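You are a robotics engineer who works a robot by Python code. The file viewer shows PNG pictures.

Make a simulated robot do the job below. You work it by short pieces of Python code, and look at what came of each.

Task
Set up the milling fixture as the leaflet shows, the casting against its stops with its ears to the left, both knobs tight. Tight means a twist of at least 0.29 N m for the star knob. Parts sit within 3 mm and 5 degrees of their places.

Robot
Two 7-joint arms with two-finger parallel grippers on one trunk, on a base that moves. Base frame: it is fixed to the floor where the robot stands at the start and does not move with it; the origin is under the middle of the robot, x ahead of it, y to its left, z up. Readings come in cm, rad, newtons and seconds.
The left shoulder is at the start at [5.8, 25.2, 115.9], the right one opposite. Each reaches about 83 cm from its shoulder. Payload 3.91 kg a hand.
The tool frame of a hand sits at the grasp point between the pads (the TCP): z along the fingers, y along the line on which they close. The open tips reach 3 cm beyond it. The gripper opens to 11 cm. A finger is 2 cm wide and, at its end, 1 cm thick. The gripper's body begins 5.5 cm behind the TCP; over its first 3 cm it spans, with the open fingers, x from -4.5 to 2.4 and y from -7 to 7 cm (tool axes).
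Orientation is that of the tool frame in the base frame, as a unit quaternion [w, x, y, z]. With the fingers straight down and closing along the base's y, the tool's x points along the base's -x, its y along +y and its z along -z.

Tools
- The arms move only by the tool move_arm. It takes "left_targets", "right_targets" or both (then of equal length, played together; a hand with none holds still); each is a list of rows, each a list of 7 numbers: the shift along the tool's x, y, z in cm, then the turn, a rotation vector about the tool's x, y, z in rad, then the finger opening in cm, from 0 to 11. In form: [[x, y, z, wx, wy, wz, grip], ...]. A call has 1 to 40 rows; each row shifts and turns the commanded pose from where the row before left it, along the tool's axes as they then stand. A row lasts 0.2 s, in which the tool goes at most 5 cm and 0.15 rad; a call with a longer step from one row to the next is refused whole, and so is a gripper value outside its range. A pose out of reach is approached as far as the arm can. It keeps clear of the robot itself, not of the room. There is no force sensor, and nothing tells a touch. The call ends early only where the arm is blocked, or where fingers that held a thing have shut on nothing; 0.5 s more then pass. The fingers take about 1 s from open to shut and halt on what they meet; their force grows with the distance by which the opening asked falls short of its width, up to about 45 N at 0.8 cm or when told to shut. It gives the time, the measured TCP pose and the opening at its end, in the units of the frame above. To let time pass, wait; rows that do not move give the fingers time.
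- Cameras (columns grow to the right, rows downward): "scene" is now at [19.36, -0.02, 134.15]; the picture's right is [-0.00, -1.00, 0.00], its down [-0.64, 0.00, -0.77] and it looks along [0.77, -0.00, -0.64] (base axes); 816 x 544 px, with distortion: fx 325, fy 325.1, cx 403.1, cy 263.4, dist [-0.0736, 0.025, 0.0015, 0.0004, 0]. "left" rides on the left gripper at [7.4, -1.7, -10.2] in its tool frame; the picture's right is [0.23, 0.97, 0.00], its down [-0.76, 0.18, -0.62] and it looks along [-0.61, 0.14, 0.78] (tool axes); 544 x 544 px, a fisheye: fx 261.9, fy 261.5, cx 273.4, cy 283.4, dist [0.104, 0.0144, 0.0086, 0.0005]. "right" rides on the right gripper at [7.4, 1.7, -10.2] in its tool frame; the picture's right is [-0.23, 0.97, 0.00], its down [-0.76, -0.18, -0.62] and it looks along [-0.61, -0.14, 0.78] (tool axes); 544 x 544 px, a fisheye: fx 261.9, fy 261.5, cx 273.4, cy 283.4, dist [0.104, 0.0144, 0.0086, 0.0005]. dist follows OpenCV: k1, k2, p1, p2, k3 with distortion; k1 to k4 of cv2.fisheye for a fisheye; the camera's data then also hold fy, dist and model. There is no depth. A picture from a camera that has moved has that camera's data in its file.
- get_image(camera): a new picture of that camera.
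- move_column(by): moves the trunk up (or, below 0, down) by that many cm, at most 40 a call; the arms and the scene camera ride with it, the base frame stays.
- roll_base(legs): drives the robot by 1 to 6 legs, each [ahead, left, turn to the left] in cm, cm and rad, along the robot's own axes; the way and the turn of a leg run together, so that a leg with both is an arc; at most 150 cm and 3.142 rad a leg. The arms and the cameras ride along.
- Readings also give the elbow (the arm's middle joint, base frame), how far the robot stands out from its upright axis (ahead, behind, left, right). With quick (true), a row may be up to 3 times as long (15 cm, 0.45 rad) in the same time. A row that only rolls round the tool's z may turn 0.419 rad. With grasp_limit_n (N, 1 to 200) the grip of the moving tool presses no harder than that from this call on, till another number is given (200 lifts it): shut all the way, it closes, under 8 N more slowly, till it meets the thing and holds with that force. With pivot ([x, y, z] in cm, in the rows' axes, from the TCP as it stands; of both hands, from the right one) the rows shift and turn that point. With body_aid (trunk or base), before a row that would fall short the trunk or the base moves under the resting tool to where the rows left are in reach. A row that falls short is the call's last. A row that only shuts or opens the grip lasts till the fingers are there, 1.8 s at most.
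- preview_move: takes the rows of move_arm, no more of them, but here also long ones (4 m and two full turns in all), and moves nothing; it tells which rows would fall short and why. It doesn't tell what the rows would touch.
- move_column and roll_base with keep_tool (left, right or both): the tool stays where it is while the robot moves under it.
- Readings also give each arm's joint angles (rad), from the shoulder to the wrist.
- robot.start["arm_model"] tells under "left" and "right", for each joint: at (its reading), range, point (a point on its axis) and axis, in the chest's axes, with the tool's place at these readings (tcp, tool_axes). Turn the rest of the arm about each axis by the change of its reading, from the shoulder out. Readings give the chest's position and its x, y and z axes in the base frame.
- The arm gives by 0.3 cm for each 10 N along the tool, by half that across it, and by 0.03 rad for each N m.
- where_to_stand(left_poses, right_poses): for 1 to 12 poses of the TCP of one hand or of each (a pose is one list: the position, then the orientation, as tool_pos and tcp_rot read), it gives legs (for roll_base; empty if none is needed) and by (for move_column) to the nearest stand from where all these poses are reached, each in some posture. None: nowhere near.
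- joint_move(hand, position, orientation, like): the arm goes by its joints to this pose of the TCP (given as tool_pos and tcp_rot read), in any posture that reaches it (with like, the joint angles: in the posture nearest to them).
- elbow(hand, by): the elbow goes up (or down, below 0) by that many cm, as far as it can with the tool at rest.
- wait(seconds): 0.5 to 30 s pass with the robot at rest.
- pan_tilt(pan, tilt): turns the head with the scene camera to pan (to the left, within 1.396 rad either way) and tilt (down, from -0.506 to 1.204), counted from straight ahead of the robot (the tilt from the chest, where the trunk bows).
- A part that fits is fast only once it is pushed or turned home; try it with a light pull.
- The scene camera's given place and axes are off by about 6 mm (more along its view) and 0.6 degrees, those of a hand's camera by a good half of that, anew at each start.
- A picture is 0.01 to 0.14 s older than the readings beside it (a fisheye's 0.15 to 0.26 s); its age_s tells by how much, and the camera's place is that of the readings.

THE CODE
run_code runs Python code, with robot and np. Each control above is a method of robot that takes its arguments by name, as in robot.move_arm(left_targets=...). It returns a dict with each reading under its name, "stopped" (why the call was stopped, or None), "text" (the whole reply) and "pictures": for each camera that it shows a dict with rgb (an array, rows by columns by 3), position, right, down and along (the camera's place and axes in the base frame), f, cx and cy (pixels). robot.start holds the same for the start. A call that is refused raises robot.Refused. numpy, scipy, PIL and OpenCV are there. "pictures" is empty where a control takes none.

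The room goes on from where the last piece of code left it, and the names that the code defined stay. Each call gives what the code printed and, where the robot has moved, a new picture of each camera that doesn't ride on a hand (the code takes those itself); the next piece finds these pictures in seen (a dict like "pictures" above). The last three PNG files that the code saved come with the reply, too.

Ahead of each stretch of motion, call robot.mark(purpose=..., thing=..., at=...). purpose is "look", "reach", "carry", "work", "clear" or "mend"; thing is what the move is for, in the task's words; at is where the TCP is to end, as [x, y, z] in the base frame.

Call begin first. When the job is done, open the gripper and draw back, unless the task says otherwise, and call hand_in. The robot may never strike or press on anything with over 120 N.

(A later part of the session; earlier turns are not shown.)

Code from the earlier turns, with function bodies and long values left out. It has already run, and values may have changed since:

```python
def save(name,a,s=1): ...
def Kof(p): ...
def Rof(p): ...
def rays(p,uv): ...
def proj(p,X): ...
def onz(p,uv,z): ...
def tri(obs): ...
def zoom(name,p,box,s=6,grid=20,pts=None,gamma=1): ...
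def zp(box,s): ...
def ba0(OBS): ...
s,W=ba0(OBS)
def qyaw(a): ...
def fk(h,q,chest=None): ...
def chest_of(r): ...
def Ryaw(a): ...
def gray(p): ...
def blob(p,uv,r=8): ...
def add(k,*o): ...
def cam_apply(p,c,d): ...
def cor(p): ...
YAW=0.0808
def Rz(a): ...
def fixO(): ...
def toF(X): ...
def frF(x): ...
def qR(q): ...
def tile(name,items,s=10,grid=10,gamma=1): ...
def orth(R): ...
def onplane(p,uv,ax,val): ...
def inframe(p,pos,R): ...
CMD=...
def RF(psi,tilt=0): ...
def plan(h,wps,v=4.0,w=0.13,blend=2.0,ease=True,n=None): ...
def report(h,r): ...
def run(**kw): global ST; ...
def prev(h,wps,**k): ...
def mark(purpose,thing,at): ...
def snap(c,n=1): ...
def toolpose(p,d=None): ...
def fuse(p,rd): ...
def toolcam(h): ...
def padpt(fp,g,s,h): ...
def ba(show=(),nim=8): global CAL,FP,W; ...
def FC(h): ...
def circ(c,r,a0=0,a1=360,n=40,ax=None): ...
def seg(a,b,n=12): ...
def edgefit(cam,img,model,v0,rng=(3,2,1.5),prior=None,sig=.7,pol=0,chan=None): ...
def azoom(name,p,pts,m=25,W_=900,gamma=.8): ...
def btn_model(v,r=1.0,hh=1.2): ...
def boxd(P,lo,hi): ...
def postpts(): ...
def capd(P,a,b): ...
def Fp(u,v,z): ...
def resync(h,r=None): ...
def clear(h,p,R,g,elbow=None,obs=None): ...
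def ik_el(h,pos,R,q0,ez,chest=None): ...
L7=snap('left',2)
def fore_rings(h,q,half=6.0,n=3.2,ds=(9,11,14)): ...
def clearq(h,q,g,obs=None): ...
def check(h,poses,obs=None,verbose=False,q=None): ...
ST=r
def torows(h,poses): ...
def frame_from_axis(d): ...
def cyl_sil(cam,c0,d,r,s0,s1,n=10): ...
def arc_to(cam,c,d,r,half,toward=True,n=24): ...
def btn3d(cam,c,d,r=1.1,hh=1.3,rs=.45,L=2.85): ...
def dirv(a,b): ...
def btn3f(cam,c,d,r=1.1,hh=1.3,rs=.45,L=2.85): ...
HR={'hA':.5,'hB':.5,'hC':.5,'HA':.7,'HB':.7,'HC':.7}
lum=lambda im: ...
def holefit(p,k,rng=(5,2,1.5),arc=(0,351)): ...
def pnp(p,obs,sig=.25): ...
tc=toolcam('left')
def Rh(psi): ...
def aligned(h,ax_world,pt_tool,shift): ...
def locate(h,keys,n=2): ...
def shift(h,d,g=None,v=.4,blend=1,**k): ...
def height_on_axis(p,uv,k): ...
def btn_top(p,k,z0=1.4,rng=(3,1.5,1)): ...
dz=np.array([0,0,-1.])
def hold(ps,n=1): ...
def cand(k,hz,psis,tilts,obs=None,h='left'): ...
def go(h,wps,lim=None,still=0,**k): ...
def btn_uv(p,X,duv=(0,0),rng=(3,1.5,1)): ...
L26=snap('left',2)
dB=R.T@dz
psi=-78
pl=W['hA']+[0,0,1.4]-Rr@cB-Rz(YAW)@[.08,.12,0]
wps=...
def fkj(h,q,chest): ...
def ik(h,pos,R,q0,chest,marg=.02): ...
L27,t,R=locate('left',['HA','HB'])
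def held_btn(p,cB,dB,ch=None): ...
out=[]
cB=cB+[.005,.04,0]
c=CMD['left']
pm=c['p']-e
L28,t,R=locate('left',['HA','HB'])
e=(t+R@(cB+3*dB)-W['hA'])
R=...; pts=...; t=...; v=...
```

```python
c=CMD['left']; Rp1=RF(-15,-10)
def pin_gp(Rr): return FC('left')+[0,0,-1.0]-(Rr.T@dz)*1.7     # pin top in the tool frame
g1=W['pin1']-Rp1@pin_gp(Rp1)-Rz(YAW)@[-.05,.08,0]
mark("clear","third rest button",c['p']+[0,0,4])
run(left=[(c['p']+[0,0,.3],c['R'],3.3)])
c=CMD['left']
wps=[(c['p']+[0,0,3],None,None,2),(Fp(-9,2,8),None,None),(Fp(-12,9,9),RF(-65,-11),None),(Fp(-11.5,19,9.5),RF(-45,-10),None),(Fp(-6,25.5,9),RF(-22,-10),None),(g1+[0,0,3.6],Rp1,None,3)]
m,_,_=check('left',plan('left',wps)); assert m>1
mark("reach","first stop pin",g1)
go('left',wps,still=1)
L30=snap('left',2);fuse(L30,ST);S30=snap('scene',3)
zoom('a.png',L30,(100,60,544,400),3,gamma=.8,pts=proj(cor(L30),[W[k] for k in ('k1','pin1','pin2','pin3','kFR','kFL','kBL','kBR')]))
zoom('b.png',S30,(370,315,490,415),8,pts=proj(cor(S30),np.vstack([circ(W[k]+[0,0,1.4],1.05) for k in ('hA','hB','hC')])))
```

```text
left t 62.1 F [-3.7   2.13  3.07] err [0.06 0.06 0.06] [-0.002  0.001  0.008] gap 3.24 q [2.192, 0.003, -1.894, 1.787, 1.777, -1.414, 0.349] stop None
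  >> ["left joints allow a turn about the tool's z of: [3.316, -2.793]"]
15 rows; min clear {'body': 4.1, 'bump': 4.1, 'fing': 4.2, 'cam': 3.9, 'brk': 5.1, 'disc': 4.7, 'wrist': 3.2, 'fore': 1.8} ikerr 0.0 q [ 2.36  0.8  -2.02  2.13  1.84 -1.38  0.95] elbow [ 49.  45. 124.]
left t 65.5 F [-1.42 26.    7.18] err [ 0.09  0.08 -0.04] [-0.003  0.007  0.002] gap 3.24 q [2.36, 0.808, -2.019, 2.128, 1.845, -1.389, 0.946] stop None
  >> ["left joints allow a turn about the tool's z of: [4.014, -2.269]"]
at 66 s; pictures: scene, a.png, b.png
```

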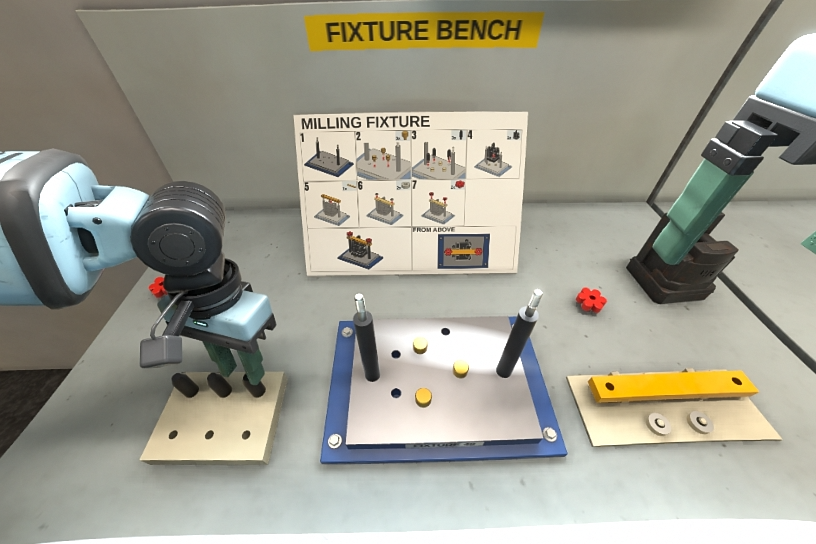

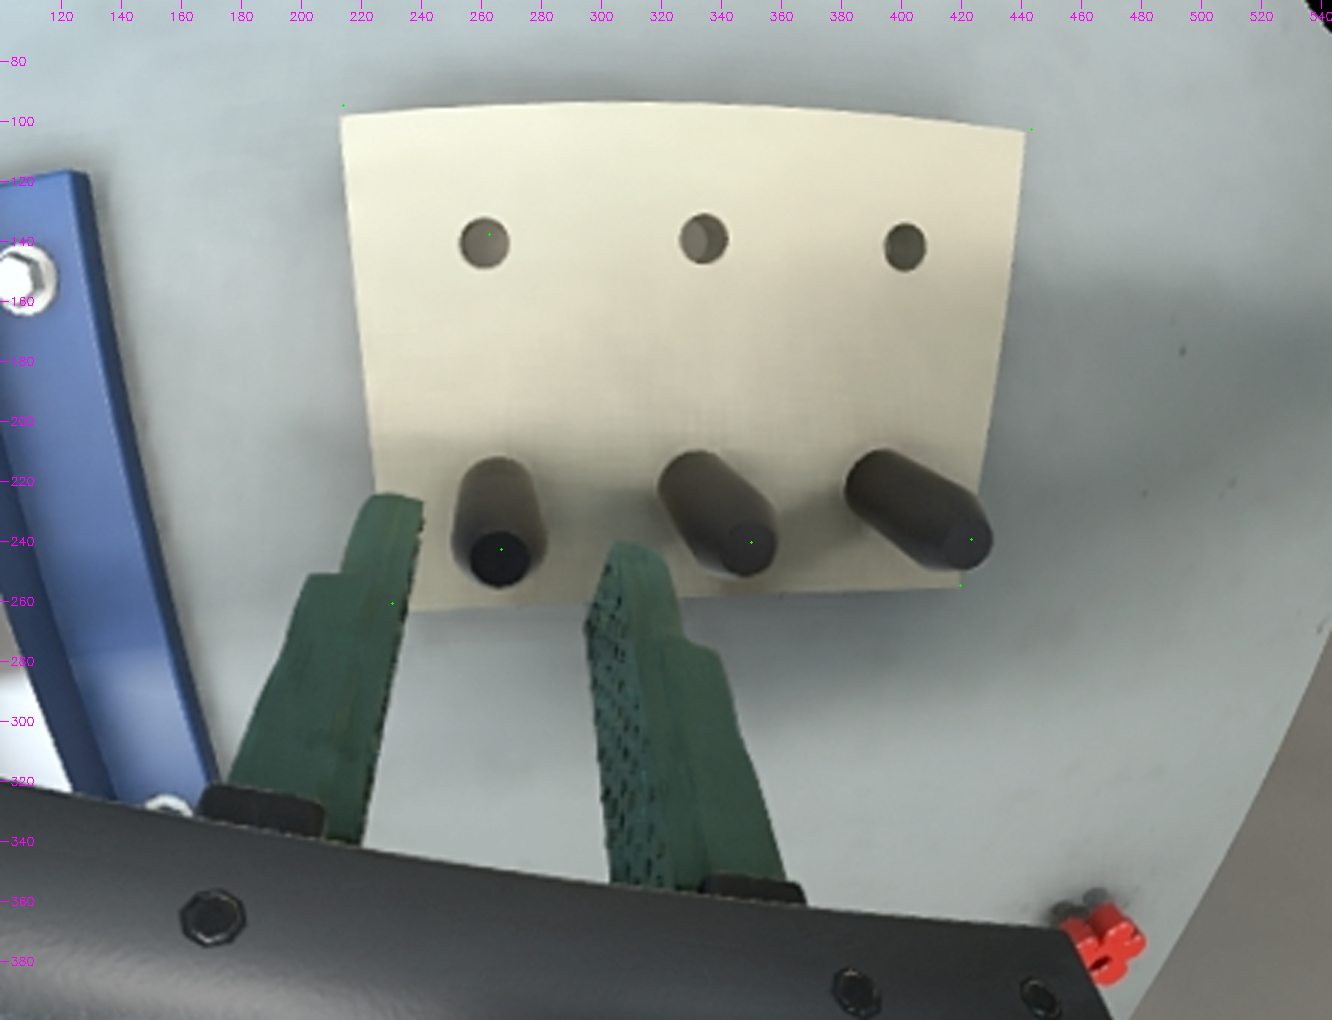

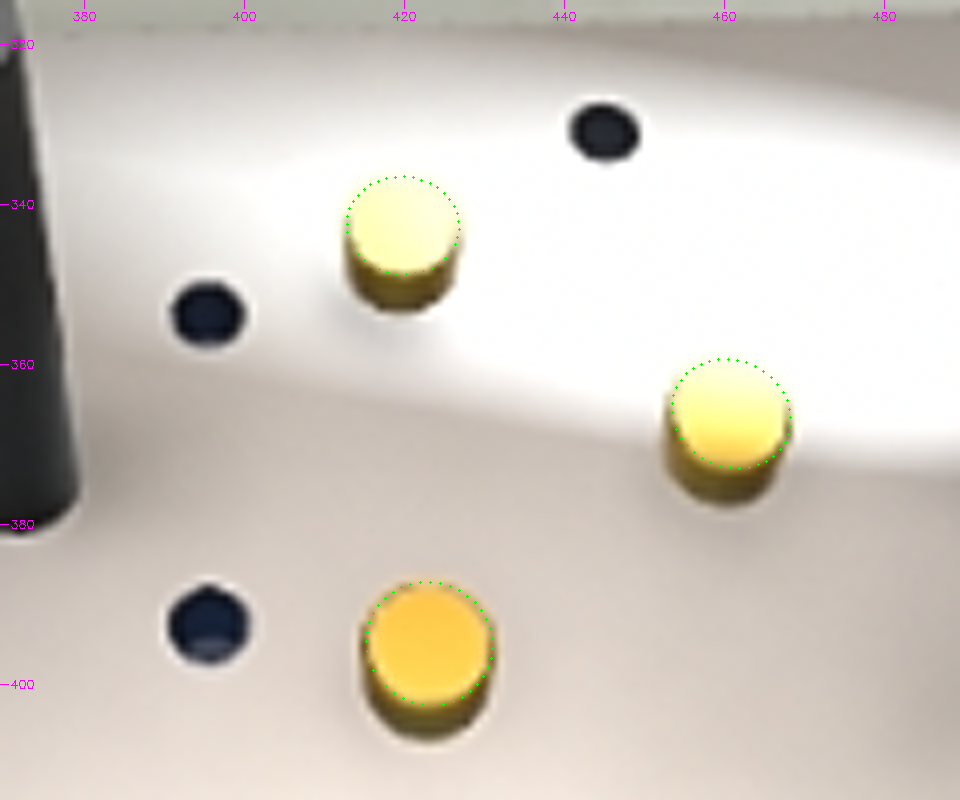

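```python
a=zp((100,60),3)
W['k2']=W['k1']+Rz(YAW)@[0,5,0]; W['k3']=W['k1']+Rz(YAW)@[0,10,0]; HR.update(k1=.55,k2=.55,k3=.55)
def pin_uv(p,X,duv=(0,0)):
    cc=cor(p); c=onz(cc,proj(cc,X)+duv,X[2])[0]
    v,e,pts=edgefit(cc,p['rgb'],lambda v:[circ(np.r_[v[:2],X[2]],v[2],0,351)],np.r_[c[:2],.55],rng=(1.5,1,1),chan=lambda im:np.log(im.mean(2)+8)*40); print('pin top r',round(v[2],3),round(e,2)); return proj(cc,np.r_[v[:2],X[2]])[0]
o=[(k,holefit(L30,k)[0]) for k in ('k1','k2','k3')]+[('kFR',a(339,117)),('kFL',a(1026,131)),('kBL',a(959,587))]
pnp(L30,o,.3)
o+=[(k,pin_uv(L30,W[k])) for k in ('pin1',)]
pnp(L30,o,.3); t,R=toolpose(L30); gpp=pin_gp(Rp1); e=W['pin1']-(t+R@gpp); print(e@Rz(YAW))
cc=cor(L7)
for k in ('pin1','pin2'):
    v,e_,pts=edgefit(cc,L7['rgb'],lambda v:[arc_to(cc,np.r_[v[:2],W[k][2]-v[2]],dz,v[3],75),arc_to(cc,np.r_[v[:2],W[k][2]],dz,v[4],70,False)]+cyl_sil(cc,np.r_[v[:2],W[k][2]],dz,v[3],1.3,4.2),np.r_[W[k][:2],4.5,.9,.55],rng=(2,1,1)); print(k,v,e_)
assert np.linalg.norm(e[:2])<.5 and abs(e[2]+3.6)<.3
c=CMD['left']; g1=c['p']+e
run(left=plan('left',[(g1+[0,0,2.6],None,None),(g1,None,None)],v=1.5,blend=1.4)+[(g1,c['R'],3.3),(g1,c['R'],0)],grasp_limit_n=30)
L31,t,R=locate('left',['k1','k2','k3']); cP=R.T@(W['pin1']-t); dP=R.T@dz; print(cP,gpp,dP)
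zoom('a.png',L31,(220,190,320,320),7,gamma=.7,pts=proj(tc,np.vstack([circ(cP,.55,ax=frame_from_axis(dP)),circ(cP+dP*4.5,.9,ax=frame_from_axis(dP))])))
```

```text
k1 r 0.561 e 0.07 duv [-1.5  3.1]
k2 r 0.564 e 0.08 duv [-1.9  2.3]
k3 r 0.559 e 0.02 duv [-1.9  1.6]
pnp [-0.158  0.088  0.044 -0.     0.001 -0.006] [ 0.1 -0.4  0.2 -0.2  0.2 -0.  -0.1 -0.5 -0.1  0.7 -0.4  0.3]
pin top r 0.585 0.11
pnp [-0.176  0.069  0.02   0.001  0.001 -0.006] [ 0.1 -0.2  0.3 -0.1  0.3  0.1 -0.2 -0.4 -0.   0.7 -0.3  0.3 -0.2 -0.4]
[ 0.01  -0.125 -3.634]
pin1 [59.302 19.72   4.5    0.977  0.587] 0.010736544509517791
pin2 [58.898 24.71   4.507  0.978  0.575] 0.01414194694904853
left t 67.7 F [-1.56 25.89  3.69] err [-0.06  0.09  0.1 ] [-0.002  0.003  0.   ] gap 1.9 q [2.283, 0.794, -2.047, 2.122, 1.759, -1.333, 0.965] stop None
  >> ["left joints allow a turn about the tool's z of: [3.84, -2.094]"]
k1 r 0.567 e 0.01 duv [-0.8  0.7]
k2 r 0.569 e 0.09 duv [-0.5  0.5]
k3 r 0.566 e 0.04 duv [-0.1  0.3]
pnp [-0.036  0.046 -0.059 -0.     0.    -0.001] [-0.  -0.1  0.1 -0.  -0.1  0.1]
act-cmd [-0.076  0.167 -0.004] [-0.003  0.004 -0.   ]
[ 0.204 -0.064  0.124] [ 0.204 -0.105  0.162] [-0.177  0.003  0.984]
at 68 s; pictures: scene, a.png
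```

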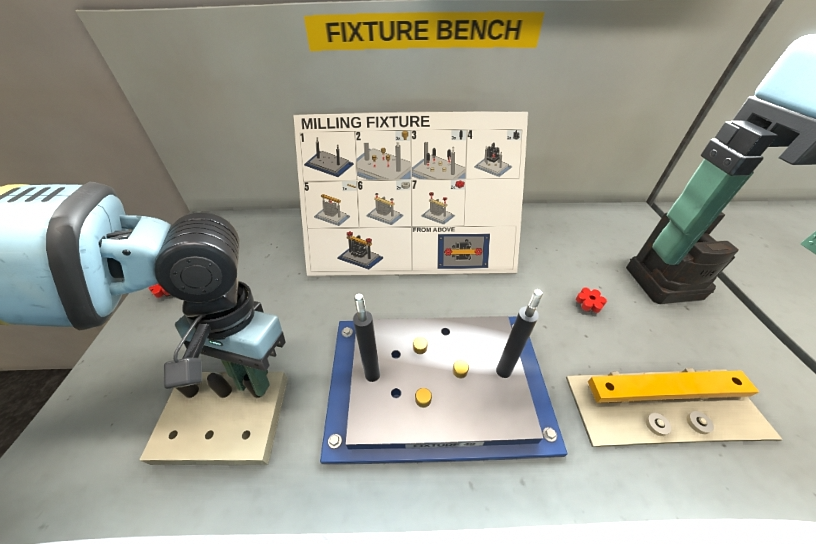

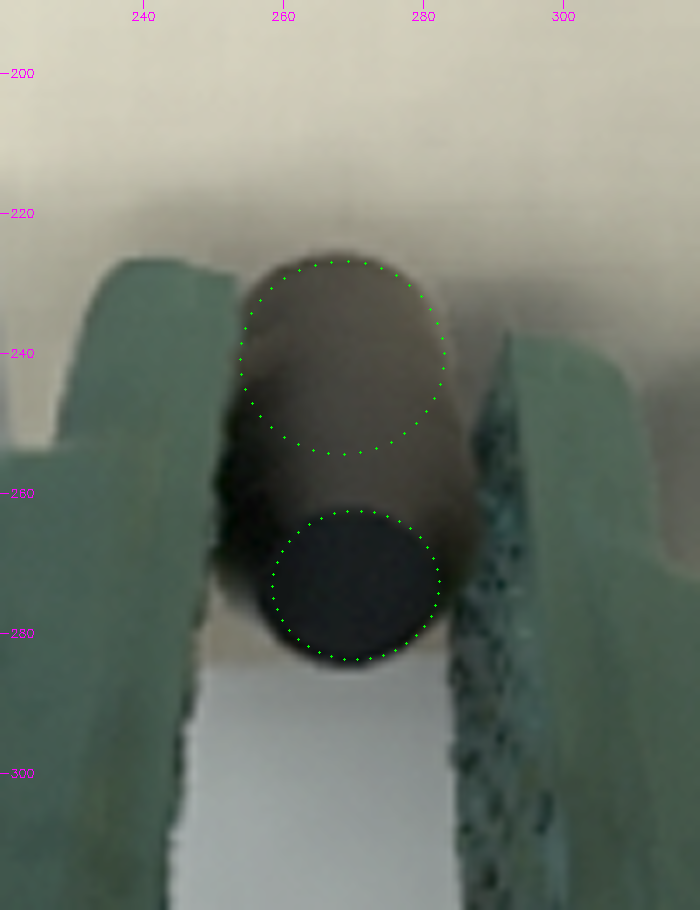

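```python
logl=lambda im:np.log(im.mean(2)+25)*60
def held_pin(p,cP,dP,Ls=None):
    F=frame_from_axis(dP)
    def M(v):
        top=cP+F@[v[0],v[1],0]; bot=cP+F@[v[2],v[3],4.5]; d=(bot-top)/np.linalg.norm(bot-top)
        m=[arc_to(tc,top,d,.595,50,False),arc_to(tc,top,d,.595,60),arc_to(tc,bot,d,.985,65)]
        return m+([arc_to(tc,bot+d*v[4],d,.68,45,n=12)] if Ls else [])
    v,e,pts=edgefit(tc,p['rgb'],M,[0,0,0,0]+([Ls] if Ls else []),rng=(2.5,1.5,1),chan=logl); print('held pin (top xy, bottom xy)',v,round(e,2)); return v,pts
v,pts=held_pin(L31,cP,dP)
psi=-15; pl=W['HC']+[0,0,4.5]-Rp1@cP-Rz(YAW)@[.03,.12,0]
wps=[(g1+[0,0,5],None,None,2),(Fp(-9,21,9.6),None,None),(Fp(-11,14,9.6),None,None),(Fp(-10.5,4,9.6),None,None),(Fp(-7,-.3,9.6),None,None),(Fp(4,-1.3,9.6),None,None),(pl+[0,0,4.2],None,None,2.5),(pl+[0,0,3.2],None,None,1.5)]
m,_,_=check('left',plan('left',wps+[(pl,None,None)],v=3.4)); assert m>1
mark("carry","first stop pin",pl)
go('left',wps,v=3.4,still=2)
L32,t,R=locate('left',['HA','HB']); S32=snap('scene',3)
v,pts=held_pin(L32,cP,dP,1.8)
print('bottom-hole',(t+R@(cP+4.5*dP)-W['HC'])@Rh(psi),(R@dP)@Rh(psi))
zoom('a.png',L32,(60,40,500,360),3,gamma=.9,pts=np.vstack([proj(cor(L32),np.vstack([circ(W[k],HR[k]) for k in ('HA','HB','HC')]+[circ(W[k]+[0,0,1.4],1) for k in ('hA','hB','hC')]+[W['pBL'],W['pBR']]))]))
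tile('b.png',[(L32,(235,205,305,295),pts),(S32,(410,270,480,360))],9,gamma=.7)
```

```text
held pin (top xy, bottom xy) [-0.03  -0.052 -0.028 -0.054] 0.19
21 rows; min clear {'body': 1.7, 'bump': 3.8, 'fing': 5.6, 'cam': 4.1, 'brk': 5.3, 'disc': 4.7, 'wrist': 7.0, 'fore': 4.2} ikerr 0.0 q [ 2.14 -0.08 -1.88  1.24  1.96 -1.41  0.97] elbow [ 60.  19. 120.]
left t 72.2 F [ 7.33 -1.93  7.94] err [0.04 0.   0.16] [-0.002  0.003  0.   ] gap 1.9 q [2.187, -0.066, -1.85, 1.244, 2.002, -1.459, 0.963] stop None
  >> ["left joints allow a turn about the tool's z of: [4.014, -2.094]"]
HA r 0.71 e 0.05 duv [-1.6  0.3]
HB r 0.706 e 0.07 duv [-1.6  0.5]
pnp [-0.041  0.11  -0.024  0.001  0.     0.   ] [-0.   0.   0.  -0.1]
act-cmd [0.037 0.084 0.048] [-0.004  0.005 -0.001]
held pin (top xy, bottom xy) [-0.019 -0.055 -0.039 -0.055  1.909] 0.13
bottom-hole [ 0.012 -0.038  3.249] [-0.001 -0.001 -1.   ]
at 72 s; pictures: scene, a.png, b.png
```

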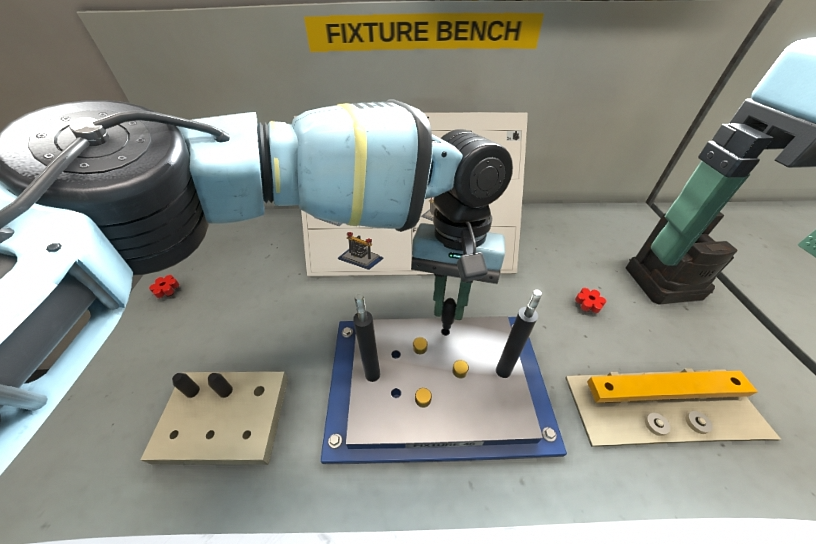

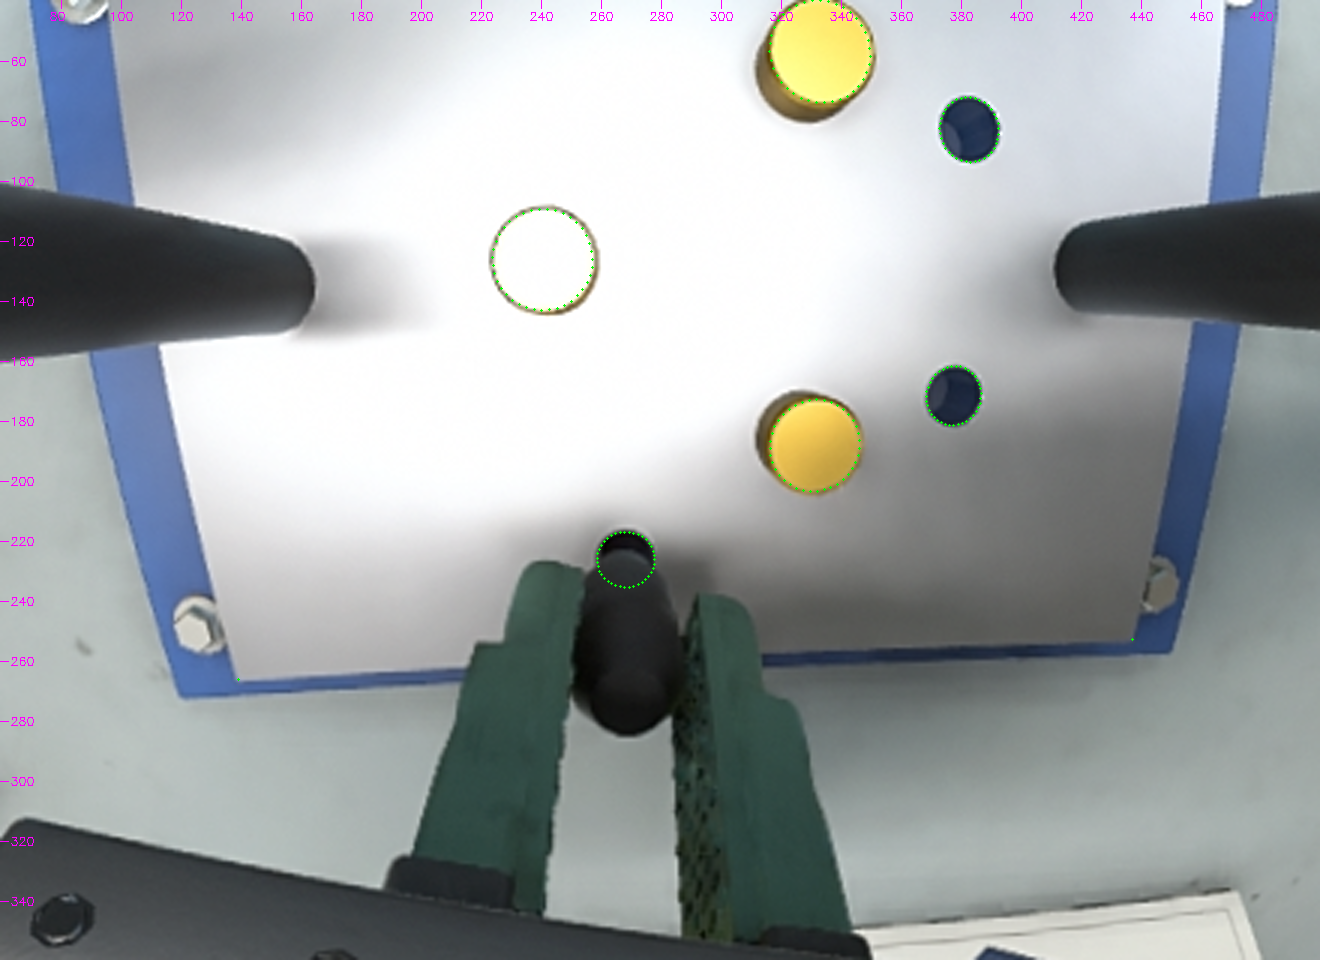

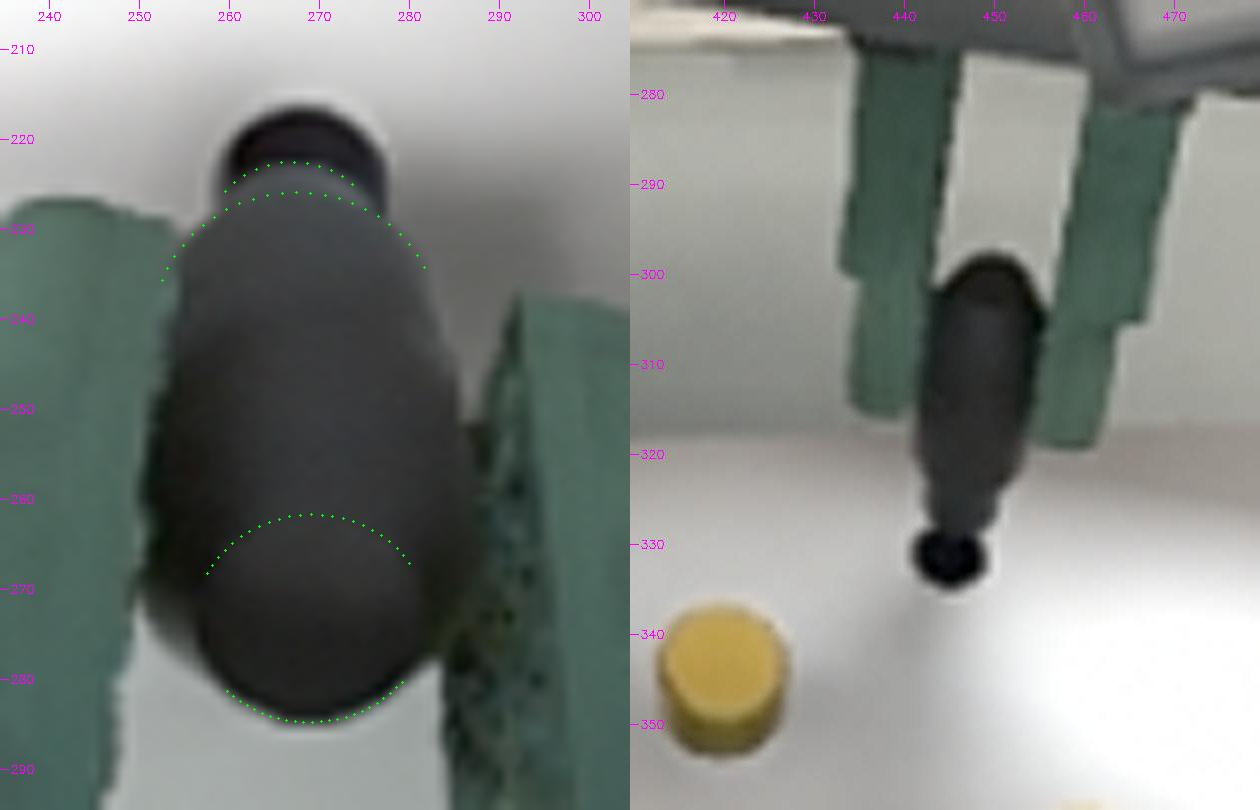

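```python
def rim(p,k,half=70):
    cc=cor(p); v,e,pts=edgefit(cc,p['rgb'],lambda v:[arc_to(cc,np.r_[v,W[k][2]],dz,HR[k]+.005,half)],W[k][:2],rng=(2,1,1),chan=lum); X=np.r_[v,W[k][2]]; print('rim',(X-W[k])@Rh(psi),round(e,2)); return X
def upd_pin(v):
    global cP,dP
    F=frame_from_axis(dP); cP=cP+F@[(v[0]+v[2])/2,(v[1]+v[3])/2,0]
upd_pin(v); Xh=rim(L32,'HC'); Xh=(2*Xh+W['HC'])/3
def insert_pin(k,Xh,t,R,keys,name):
    e=t+R@(cP+6.5*dP)-Xh; print('tip-hole',e@Rh(psi)); c=CMD['left']; pm=c['p']-e; h0=e[2]
    assert np.linalg.norm(e[:2])<.4
    run(left=[(pm+[0,0,z],c['R'],0) for z in (h0*.72,h0*.36,.1,-.2,-.5,-.55,-.55)])
    p,t,R=locate('left',keys); v,pts=held_pin(p,cP,dP); e=t+R@(cP+6.5*dP)-W[k]; print('tip-hole',e@Rh(psi))
    if e[2]<-.3 and abs(v[2])<.12:
        mark("work",name+", pressed home",pm-[0,0,2])
        run(left=[(pm+[0,0,z],c['R'],0) for z in (-1,-1.6,-2.1,-2.45,-2.45)])
        p,t,R=locate('left',keys); v,pts=held_pin(p,cP,dP); print('bottom',(t+R@(cP+4.5*dP)-W[k])@Rh(psi),clearq('left',ST['left_joint angles'],3))
    return p
L33=insert_pin('HC',Xh,t,R,['HA','HB'],"first stop pin")
```

```text
rim [-0.033 -0.017  0.   ] 0.02
tip-hole [ 0.061 -0.084  1.249]
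left t 73.7 F [ 7.41 -1.81  5.99] err [0.14 0.03 0.01] [-0.005  0.009  0.001] gap 1.9 q [2.155, -0.065, -1.862, 1.246, 1.979, -1.436, 0.963] stop None
  >> ["left joints allow a turn about the tool's z of: [4.014, -2.094]"]
HA r 0.711 e 0.09 duv [-1.1  2.1]
HB r 0.709 e 0.04 duv [-1.2  2.2]
pnp [-0.131  0.061 -0.022  0.     0.001  0.   ] [ 0.   0.   0.  -0.1]
act-cmd [0.062 0.122 0.016] [-0.005  0.006  0.   ]
held pin (top xy, bottom xy) [ 0.006  0.001  0.087 -0.119] 0.16
tip-hole [-0.014  0.022 -0.582]
left t 74.8 F [ 7.39 -1.82  4.63] err [0.13 0.01 0.55] [-0.005  0.003  0.003] gap 1.9 q [2.128, -0.066, -1.873, 1.244, 1.957, -1.417, 0.963] stop None
  >> ["left joints allow a turn about the tool's z of: [4.014, -2.094]"]
HA r 0.71 e 0.05 duv [-1.8  0.9]
HB r 0.712 e 0.03 duv [-1.4  1.1]
pnp [-0.067  0.087 -0.014  0.     0.001 -0.001] [ 0.1  0.  -0.1 -0.1]
act-cmd [0.033 0.135 0.459] [-0.006  0.003  0.001]
held pin (top xy, bottom xy) [ 0.006  0.008 -0.016 -0.002] 0.1
bottom [-0.027  0.032 -0.039] 4.2
at 75 s; pictures: scene
```

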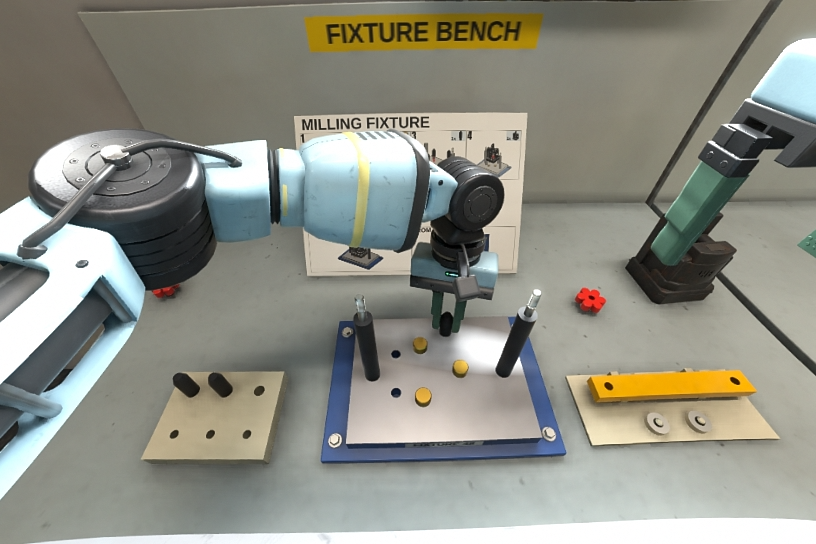

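```python
c=CMD['left']; ps0=c['p']+[0,0,.45]
mark("work","first stop pin, light pull",ps0+[0,0,.25])
run(left=[(ps0+[0,0,z],c['R'],0) for z in (0,.25,.25,.25)])
p,t,R=locate('left',['HA','HB']); v,pts=held_pin(p,cP,dP); print('bottom',(t+R@(cP+4.5*dP)-W['HC'])@Rh(psi))
```

```text
left t 75.7 F [ 7.38 -1.74  4.77] err [ 0.12  0.09 -0.01] [-0.005  0.003  0.003] gap 1.9 q [2.131, -0.063, -1.868, 1.25, 1.957, -1.419, 0.967] stop None
  >> ["left joints allow a turn about the tool's z of: [4.014, -2.094]"]
HA r 0.714 e 0.09 duv [-0.6  1.3]
HB r 0.714 e 0.08 duv [-0.7  1.6]
pnp [-0.084  0.047 -0.045  0.     0.     0.   ] [-0.   0.   0.  -0.1]
act-cmd [ 0.026  0.119 -0.094] [-0.006  0.004 -0.   ]
held pin (top xy, bottom xy) [ 0.004  0.006 -0.013 -0.001] 0.1
bottom [-0.031  0.013  0.108]
at 76 s; pictures: scene
```

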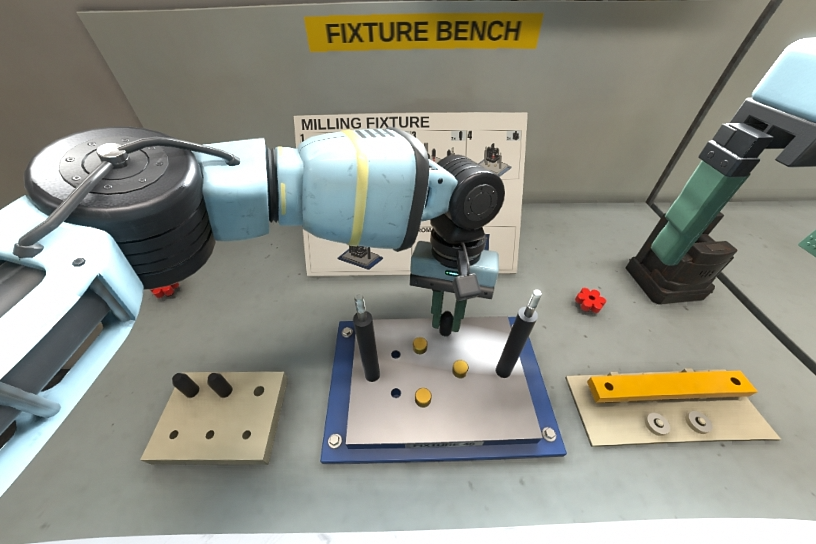

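```python
for k,psis,tls in (('HB',range(-30,5,5),(-20,-25,-30)),('HA',list(range(-110,-70,5)),(-20,-25,-30)),('HA',range(10,50,10),(20,25,30))):
    res=[]
    for ps_ in psis:
        for tl in tls:
            Rr=RF(ps_,tl); p=W[k]+[0,0,4.5]-Rr@pin_gp(Rr)
            cs=[clear('left',p+[0,0,z],Rr,2.8) for z in (0,2,3.5)]; c_={k_:min(x[k_] for x in cs) for k_ in cs[0]}
            res.append((min(c_.values()),ps_,tl,c_))
    res.sort(key=lambda x:-x[0]); print(k)
    for r in res[:4]: print('  ',r)
```

```text
HB
   (1.5, -15, -20, {'body': 3.1, 'bump': 7.8, 'fing': 1.5, 'cam': 1.5, 'brk': 2.5, 'disc': 4.3, 'wrist': 6.1})
   (1.5, -15, -25, {'body': 3.8, 'bump': 8.4, 'fing': 1.5, 'cam': 1.5, 'brk': 3.1, 'disc': 5.3, 'wrist': 7.4})
   (1.4, -15, -30, {'body': 4.5, 'bump': 9.0, 'fing': 1.4, 'cam': 1.5, 'brk': 3.9, 'disc': 6.2, 'wrist': 8.7})
   (1.3, -10, -20, {'body': 2.9, 'bump': 7.6, 'fing': 1.3, 'cam': 1.9, 'brk': 2.7, 'disc': 4.2, 'wrist': 6.0})
HA
   (1.2, -100, -20, {'body': 2.9, 'bump': 5.9, 'fing': 1.3, 'cam': 1.2, 'brk': 2.1, 'disc': 4.1, 'wrist': 4.5})
   (1.2, -100, -25, {'body': 3.6, 'bump': 5.1, 'fing': 1.3, 'cam': 1.2, 'brk': 2.7, 'disc': 5.0, 'wrist': 3.0})
   (1.2, -100, -30, {'body': 4.3, 'bump': 4.4, 'fing': 1.2, 'cam': 1.2, 'brk': 3.6, 'disc': 4.0, 'wrist': 1.6})
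   (1.1, -95, -20, {'body': 2.7, 'bump': 5.7, 'fing': 1.1, 'cam': 1.5, 'brk': 2.3, 'disc': 3.9, 'wrist': 4.2})
HA
   (1.9, 40, 20, {'body': 3.6, 'bump': 1.9, 'fing': 1.9, 'cam': 8.8, 'brk': 8.6, 'disc': 4.5, 'wrist': 6.3})
   (1.8, 40, 25, {'body': 4.2, 'bump': 2.8, 'fing': 1.8, 'cam': 8.9, 'brk': 9.5, 'disc': 5.4, 'wrist': 7.6})
   (1.8, 40, 30, {'body': 4.9, 'bump': 3.7, 'fing': 1.8, 'cam': 9.0, 'brk': 10.5, 'disc': 6.4, 'wrist': 8.3})
   (1.7, 30, 20, {'body': 3.4, 'bump': 1.7, 'fing': 1.7, 'cam': 10.5, 'brk': 8.4, 'disc': 4.3, 'wrist': 6.2})
at 76 s; pictures: none, as the robot has not moved
```

```python
c=CMD['left']; Rp2=RF(-14,-20)
mark("work","first stop pin, seated",ps0)
run(left=[(ps0+[0,0,-.15],c['R'],0),(ps0+[0,0,-.15],c['R'],0)])
mark("clear","first stop pin",ps0+[0,0,4])
run(left=[(ps0+[0,0,-.1],c['R'],3.3)])
g2=W['pin2']-Rp2@pin_gp(Rp2)-Rz(YAW)@[-.07,.15,0]
wps=[(ps0+[0,0,2],None,None,2),(Fp(3,-1.2,9),None,None),(Fp(-7,-.3,9),None,None),(Fp(-10.5,4,9),None,None),(Fp(-11,14,9),None,None),(Fp(-8,24,9),RF(-14,-16),None),(Fp(-4,30.5,8.5),Rp2,None),(g2+[0,0,3.6],Rp2,None,3)]
m,_,_=check('left',plan('left',wps)); assert m>1
mark("reach","second stop pin",g2)
go('left',wps,still=1)
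L34,t,R=locate('left',['k1','k2','k3']); S34=snap('scene',3)
uv=pin_uv(L34,W['pin2']); X=onz(cor(L34),uv,W['pin2'][2])[0]; print((X-W['pin2'])@Rz(YAW))
zoom('a.png',L34,(130,80,430,330),4,gamma=.8,pts=proj(cor(L34),circ(X,.6)))
zoom('b.png',S34,(410,295,480,345),10,pts=proj(cor(S34),np.vstack([circ(W['HC']+[0,0,4.5],.6),circ(W['HC'],1),circ(W['hB']+[0,0,1.4],1.05)])))
```

```text
left t 76.2 F [ 7.31 -1.71  4.53] err [0.05 0.13 0.15] [-0.005  0.005  0.003] gap 1.9 q [2.147, -0.07, -1.89, 1.248, 1.979, -1.405, 0.962] stop None
  >> ["left joints allow a turn about the tool's z of: [4.014, -2.094]"]
left t 77.0 F [ 7.35 -1.74  4.48] err [0.09 0.09 0.05] [-0.005  0.005  0.001] gap 3.29 q [2.145, -0.07, -1.892, 1.246, 1.977, -1.403, 0.96] stop None
  >> ["left joints allow a turn about the tool's z of: [4.014, -2.094]"]
17 rows; min clear {'body': 1.8, 'bump': 3.7, 'fing': 4.0, 'cam': 4.3, 'brk': 5.5, 'disc': 4.6, 'wrist': 6.5, 'fore': 4.6} ikerr 0.0 q [ 2.35  0.86 -2.06  2.01  1.94 -1.52  0.78] elbow [ 47.  46. 123.]
left t 80.7 F [-1.11 30.89  7.25] err [0.05 0.13 0.09] [-0.005  0.004  0.004] gap 3.29 q [2.342, 0.873, -2.044, 2.009, 1.944, -1.538, 0.78] stop None
  >> ["left joints allow a turn about the tool's z of: [3.84, -2.269]"]
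k1 r 0.558 e 0.08 duv [-0.5  3.9]
k2 r 0.564 e 0.02 duv [-1.1  3.8]
k3 r 0.56 e 0.09 duv [-1.3  3.6]
pnp [-0.233  0.05   0.071  0.     0.002 -0.   ] [-0.1 -0.1  0.1  0.  -0.  -0. ]
act-cmd [-0.188  0.223  0.135] [-0.003  0.003  0.002]
pin top r 0.606 0.11
[0.018 0.016 0.   ]
at 81 s; pictures: scene, a.png, b.png
```

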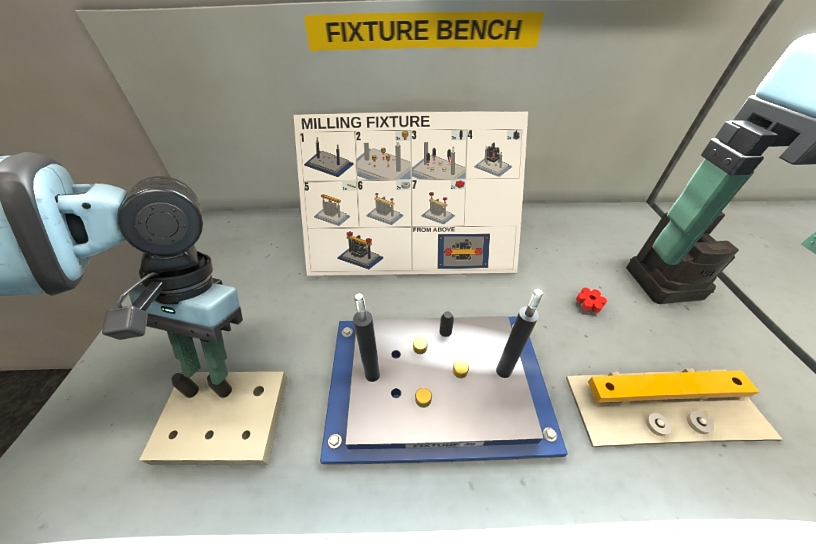

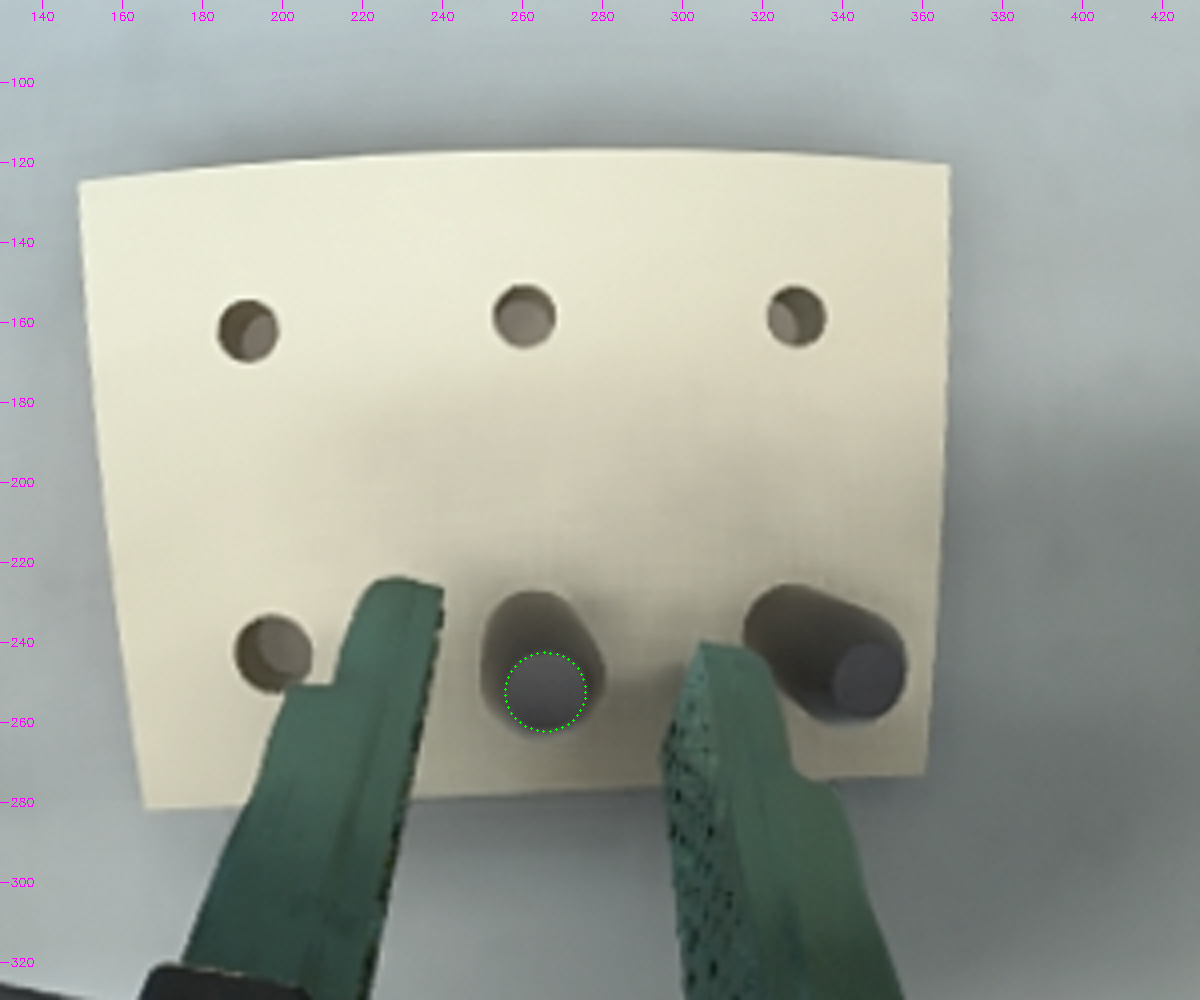

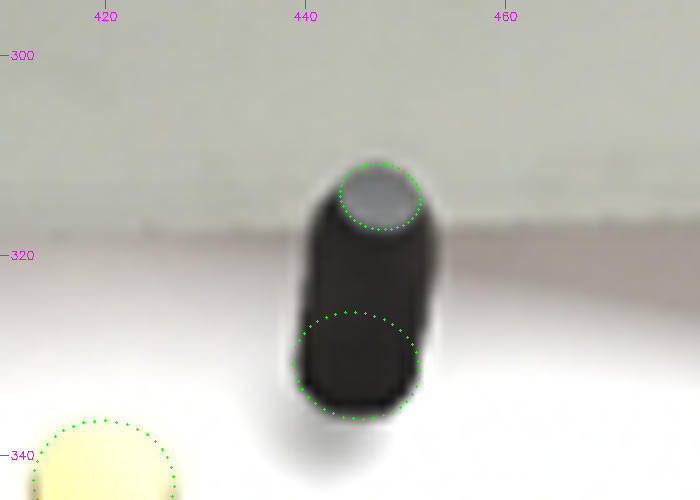

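```python
gpp=pin_gp(Rp2); e=X-(t+R@gpp); print(e@Rz(YAW)); assert np.linalg.norm(e[:2])<.5 and abs(e[2]+3.6)<.3
c=CMD['left']; g2=c['p']+e
run(left=plan('left',[(g2+[0,0,2.6],None,None),(g2,None,None)],v=1.5,blend=1.4)+[(g2,c['R'],3.3),(g2,c['R'],0)],grasp_limit_n=30)
L35,t,R=locate('left',['k1','k2','k3']); cP=R.T@(X-t); dP=R.T@dz; print(cP,gpp,dP)
v,pts=held_pin(L35,cP,dP); upd_pin(v)
psi=-14; pl=W['HB']+[0,0,4.5]-Rp2@cP-Rz(YAW)@[.03,.14,0]
wps=[(g2+[0,0,5],None,None,2),(Fp(-8,24,9.6),None,None),(Fp(-12.5,15,9.6),None,None),(Fp(-12.5,5,9.6),None,None),(Fp(-8,.2,9.6),None,None),(Fp(1.5,.6,9.6),None,None),(Fp(3.9,3.5,9.2),None,None,2.5),(pl+[0,0,4],None,None,2),(pl+[0,0,3],None,None,1.5)]
m,_,_=check('left',plan('left',wps+[(pl,None,None)],v=3.4)); assert m>1
mark("carry","second stop pin",pl)
go('left',wps,v=3.4,still=2)
L36,t,R=locate('left',['HA']); S36=snap('scene',3)
v,pts=held_pin(L36,cP,dP,1.9)
print('bottom-hole',(t+R@(cP+4.5*dP)-W['HB'])@Rh(psi),(R@dP)@Rh(psi))
zoom('a.png',L36,(60,40,500,360),3,gamma=.9,pts=np.vstack([proj(cor(L36),np.vstack([circ(W[k],HR[k]) for k in ('HA','HB','HC')]+[circ(W[k]+[0,0,1.4],1) for k in ('hA','hB','hC')]+[W['pBL'],W['pBR']]))]))
tile('b.png',[(L36,(235,205,305,295),pts),(S36,(360,290,430,380))],9,gamma=.7)
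```

```text
[ 0.137 -0.055 -3.737]
left t 82.9 F [-1.   30.83  3.44] err [0.03 0.13 0.02] [-0.003 -0.     0.006] gap 1.89 q [2.274, 0.852, -2.086, 1.993, 1.88, -1.461, 0.778] stop None
  >> ["left joints allow a turn about the tool's z of: [3.84, -2.269]"]
k1 r 0.561 e 0.08 duv [0.3 2.9]
k2 r 0.562 e 0.01 duv [-0.1  2.9]
k3 r 0.564 e 0.01 duv [-0.3  2.8]
pnp [-0.146 -0.005  0.036 -0.     0.001 -0.   ] [-0. -0.  0.  0. -0. -0.]
act-cmd [-0.082  0.159  0.1  ] [-0.003 -0.001  0.002]
[ 0.614 -0.069  0.244] [ 0.49  -0.105  0.239] [-0.34   0.003  0.94 ]
held pin (top xy, bottom xy) [ 0.006 -0.058  0.013 -0.054] 0.2
23 rows; min clear {'body': 2.5, 'bump': 3.7, 'fing': 1.8, 'cam': 1.7, 'brk': 2.7, 'disc': 4.4, 'wrist': 5.5, 'fore': 3.7} ikerr 0.0 q [ 2.16  0.13 -1.92  1.47  2.08 -1.45  0.97] elbow [ 59.  25. 121.]
left t 87.8 F [3.99 5.89 7.68] err [ 0.11 -0.04  0.15] [-0.004  0.002  0.004] gap 1.91 q [2.218, 0.143, -1.897, 1.48, 2.126, -1.496, 0.969] stop None
  >> ["left joints allow a turn about the tool's z of: [4.014, -2.443]"]
HA r 0.705 e 0.07 duv [-2.3  0.7]
pnp [-0.047  0.135  0.01   0.001  0.    -0.   ] [ 0. -0.]
act-cmd [0.038 0.194 0.141] [-0.002  0.006  0.002]
held pin (top xy, bottom xy) [-0.005  0.006  0.022 -0.059  2.374] 0.24
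bottom-hole [-0.04   0.05   3.146] [-0.008 -0.    -1.   ]
at 88 s; pictures: scene, a.png, b.png
```

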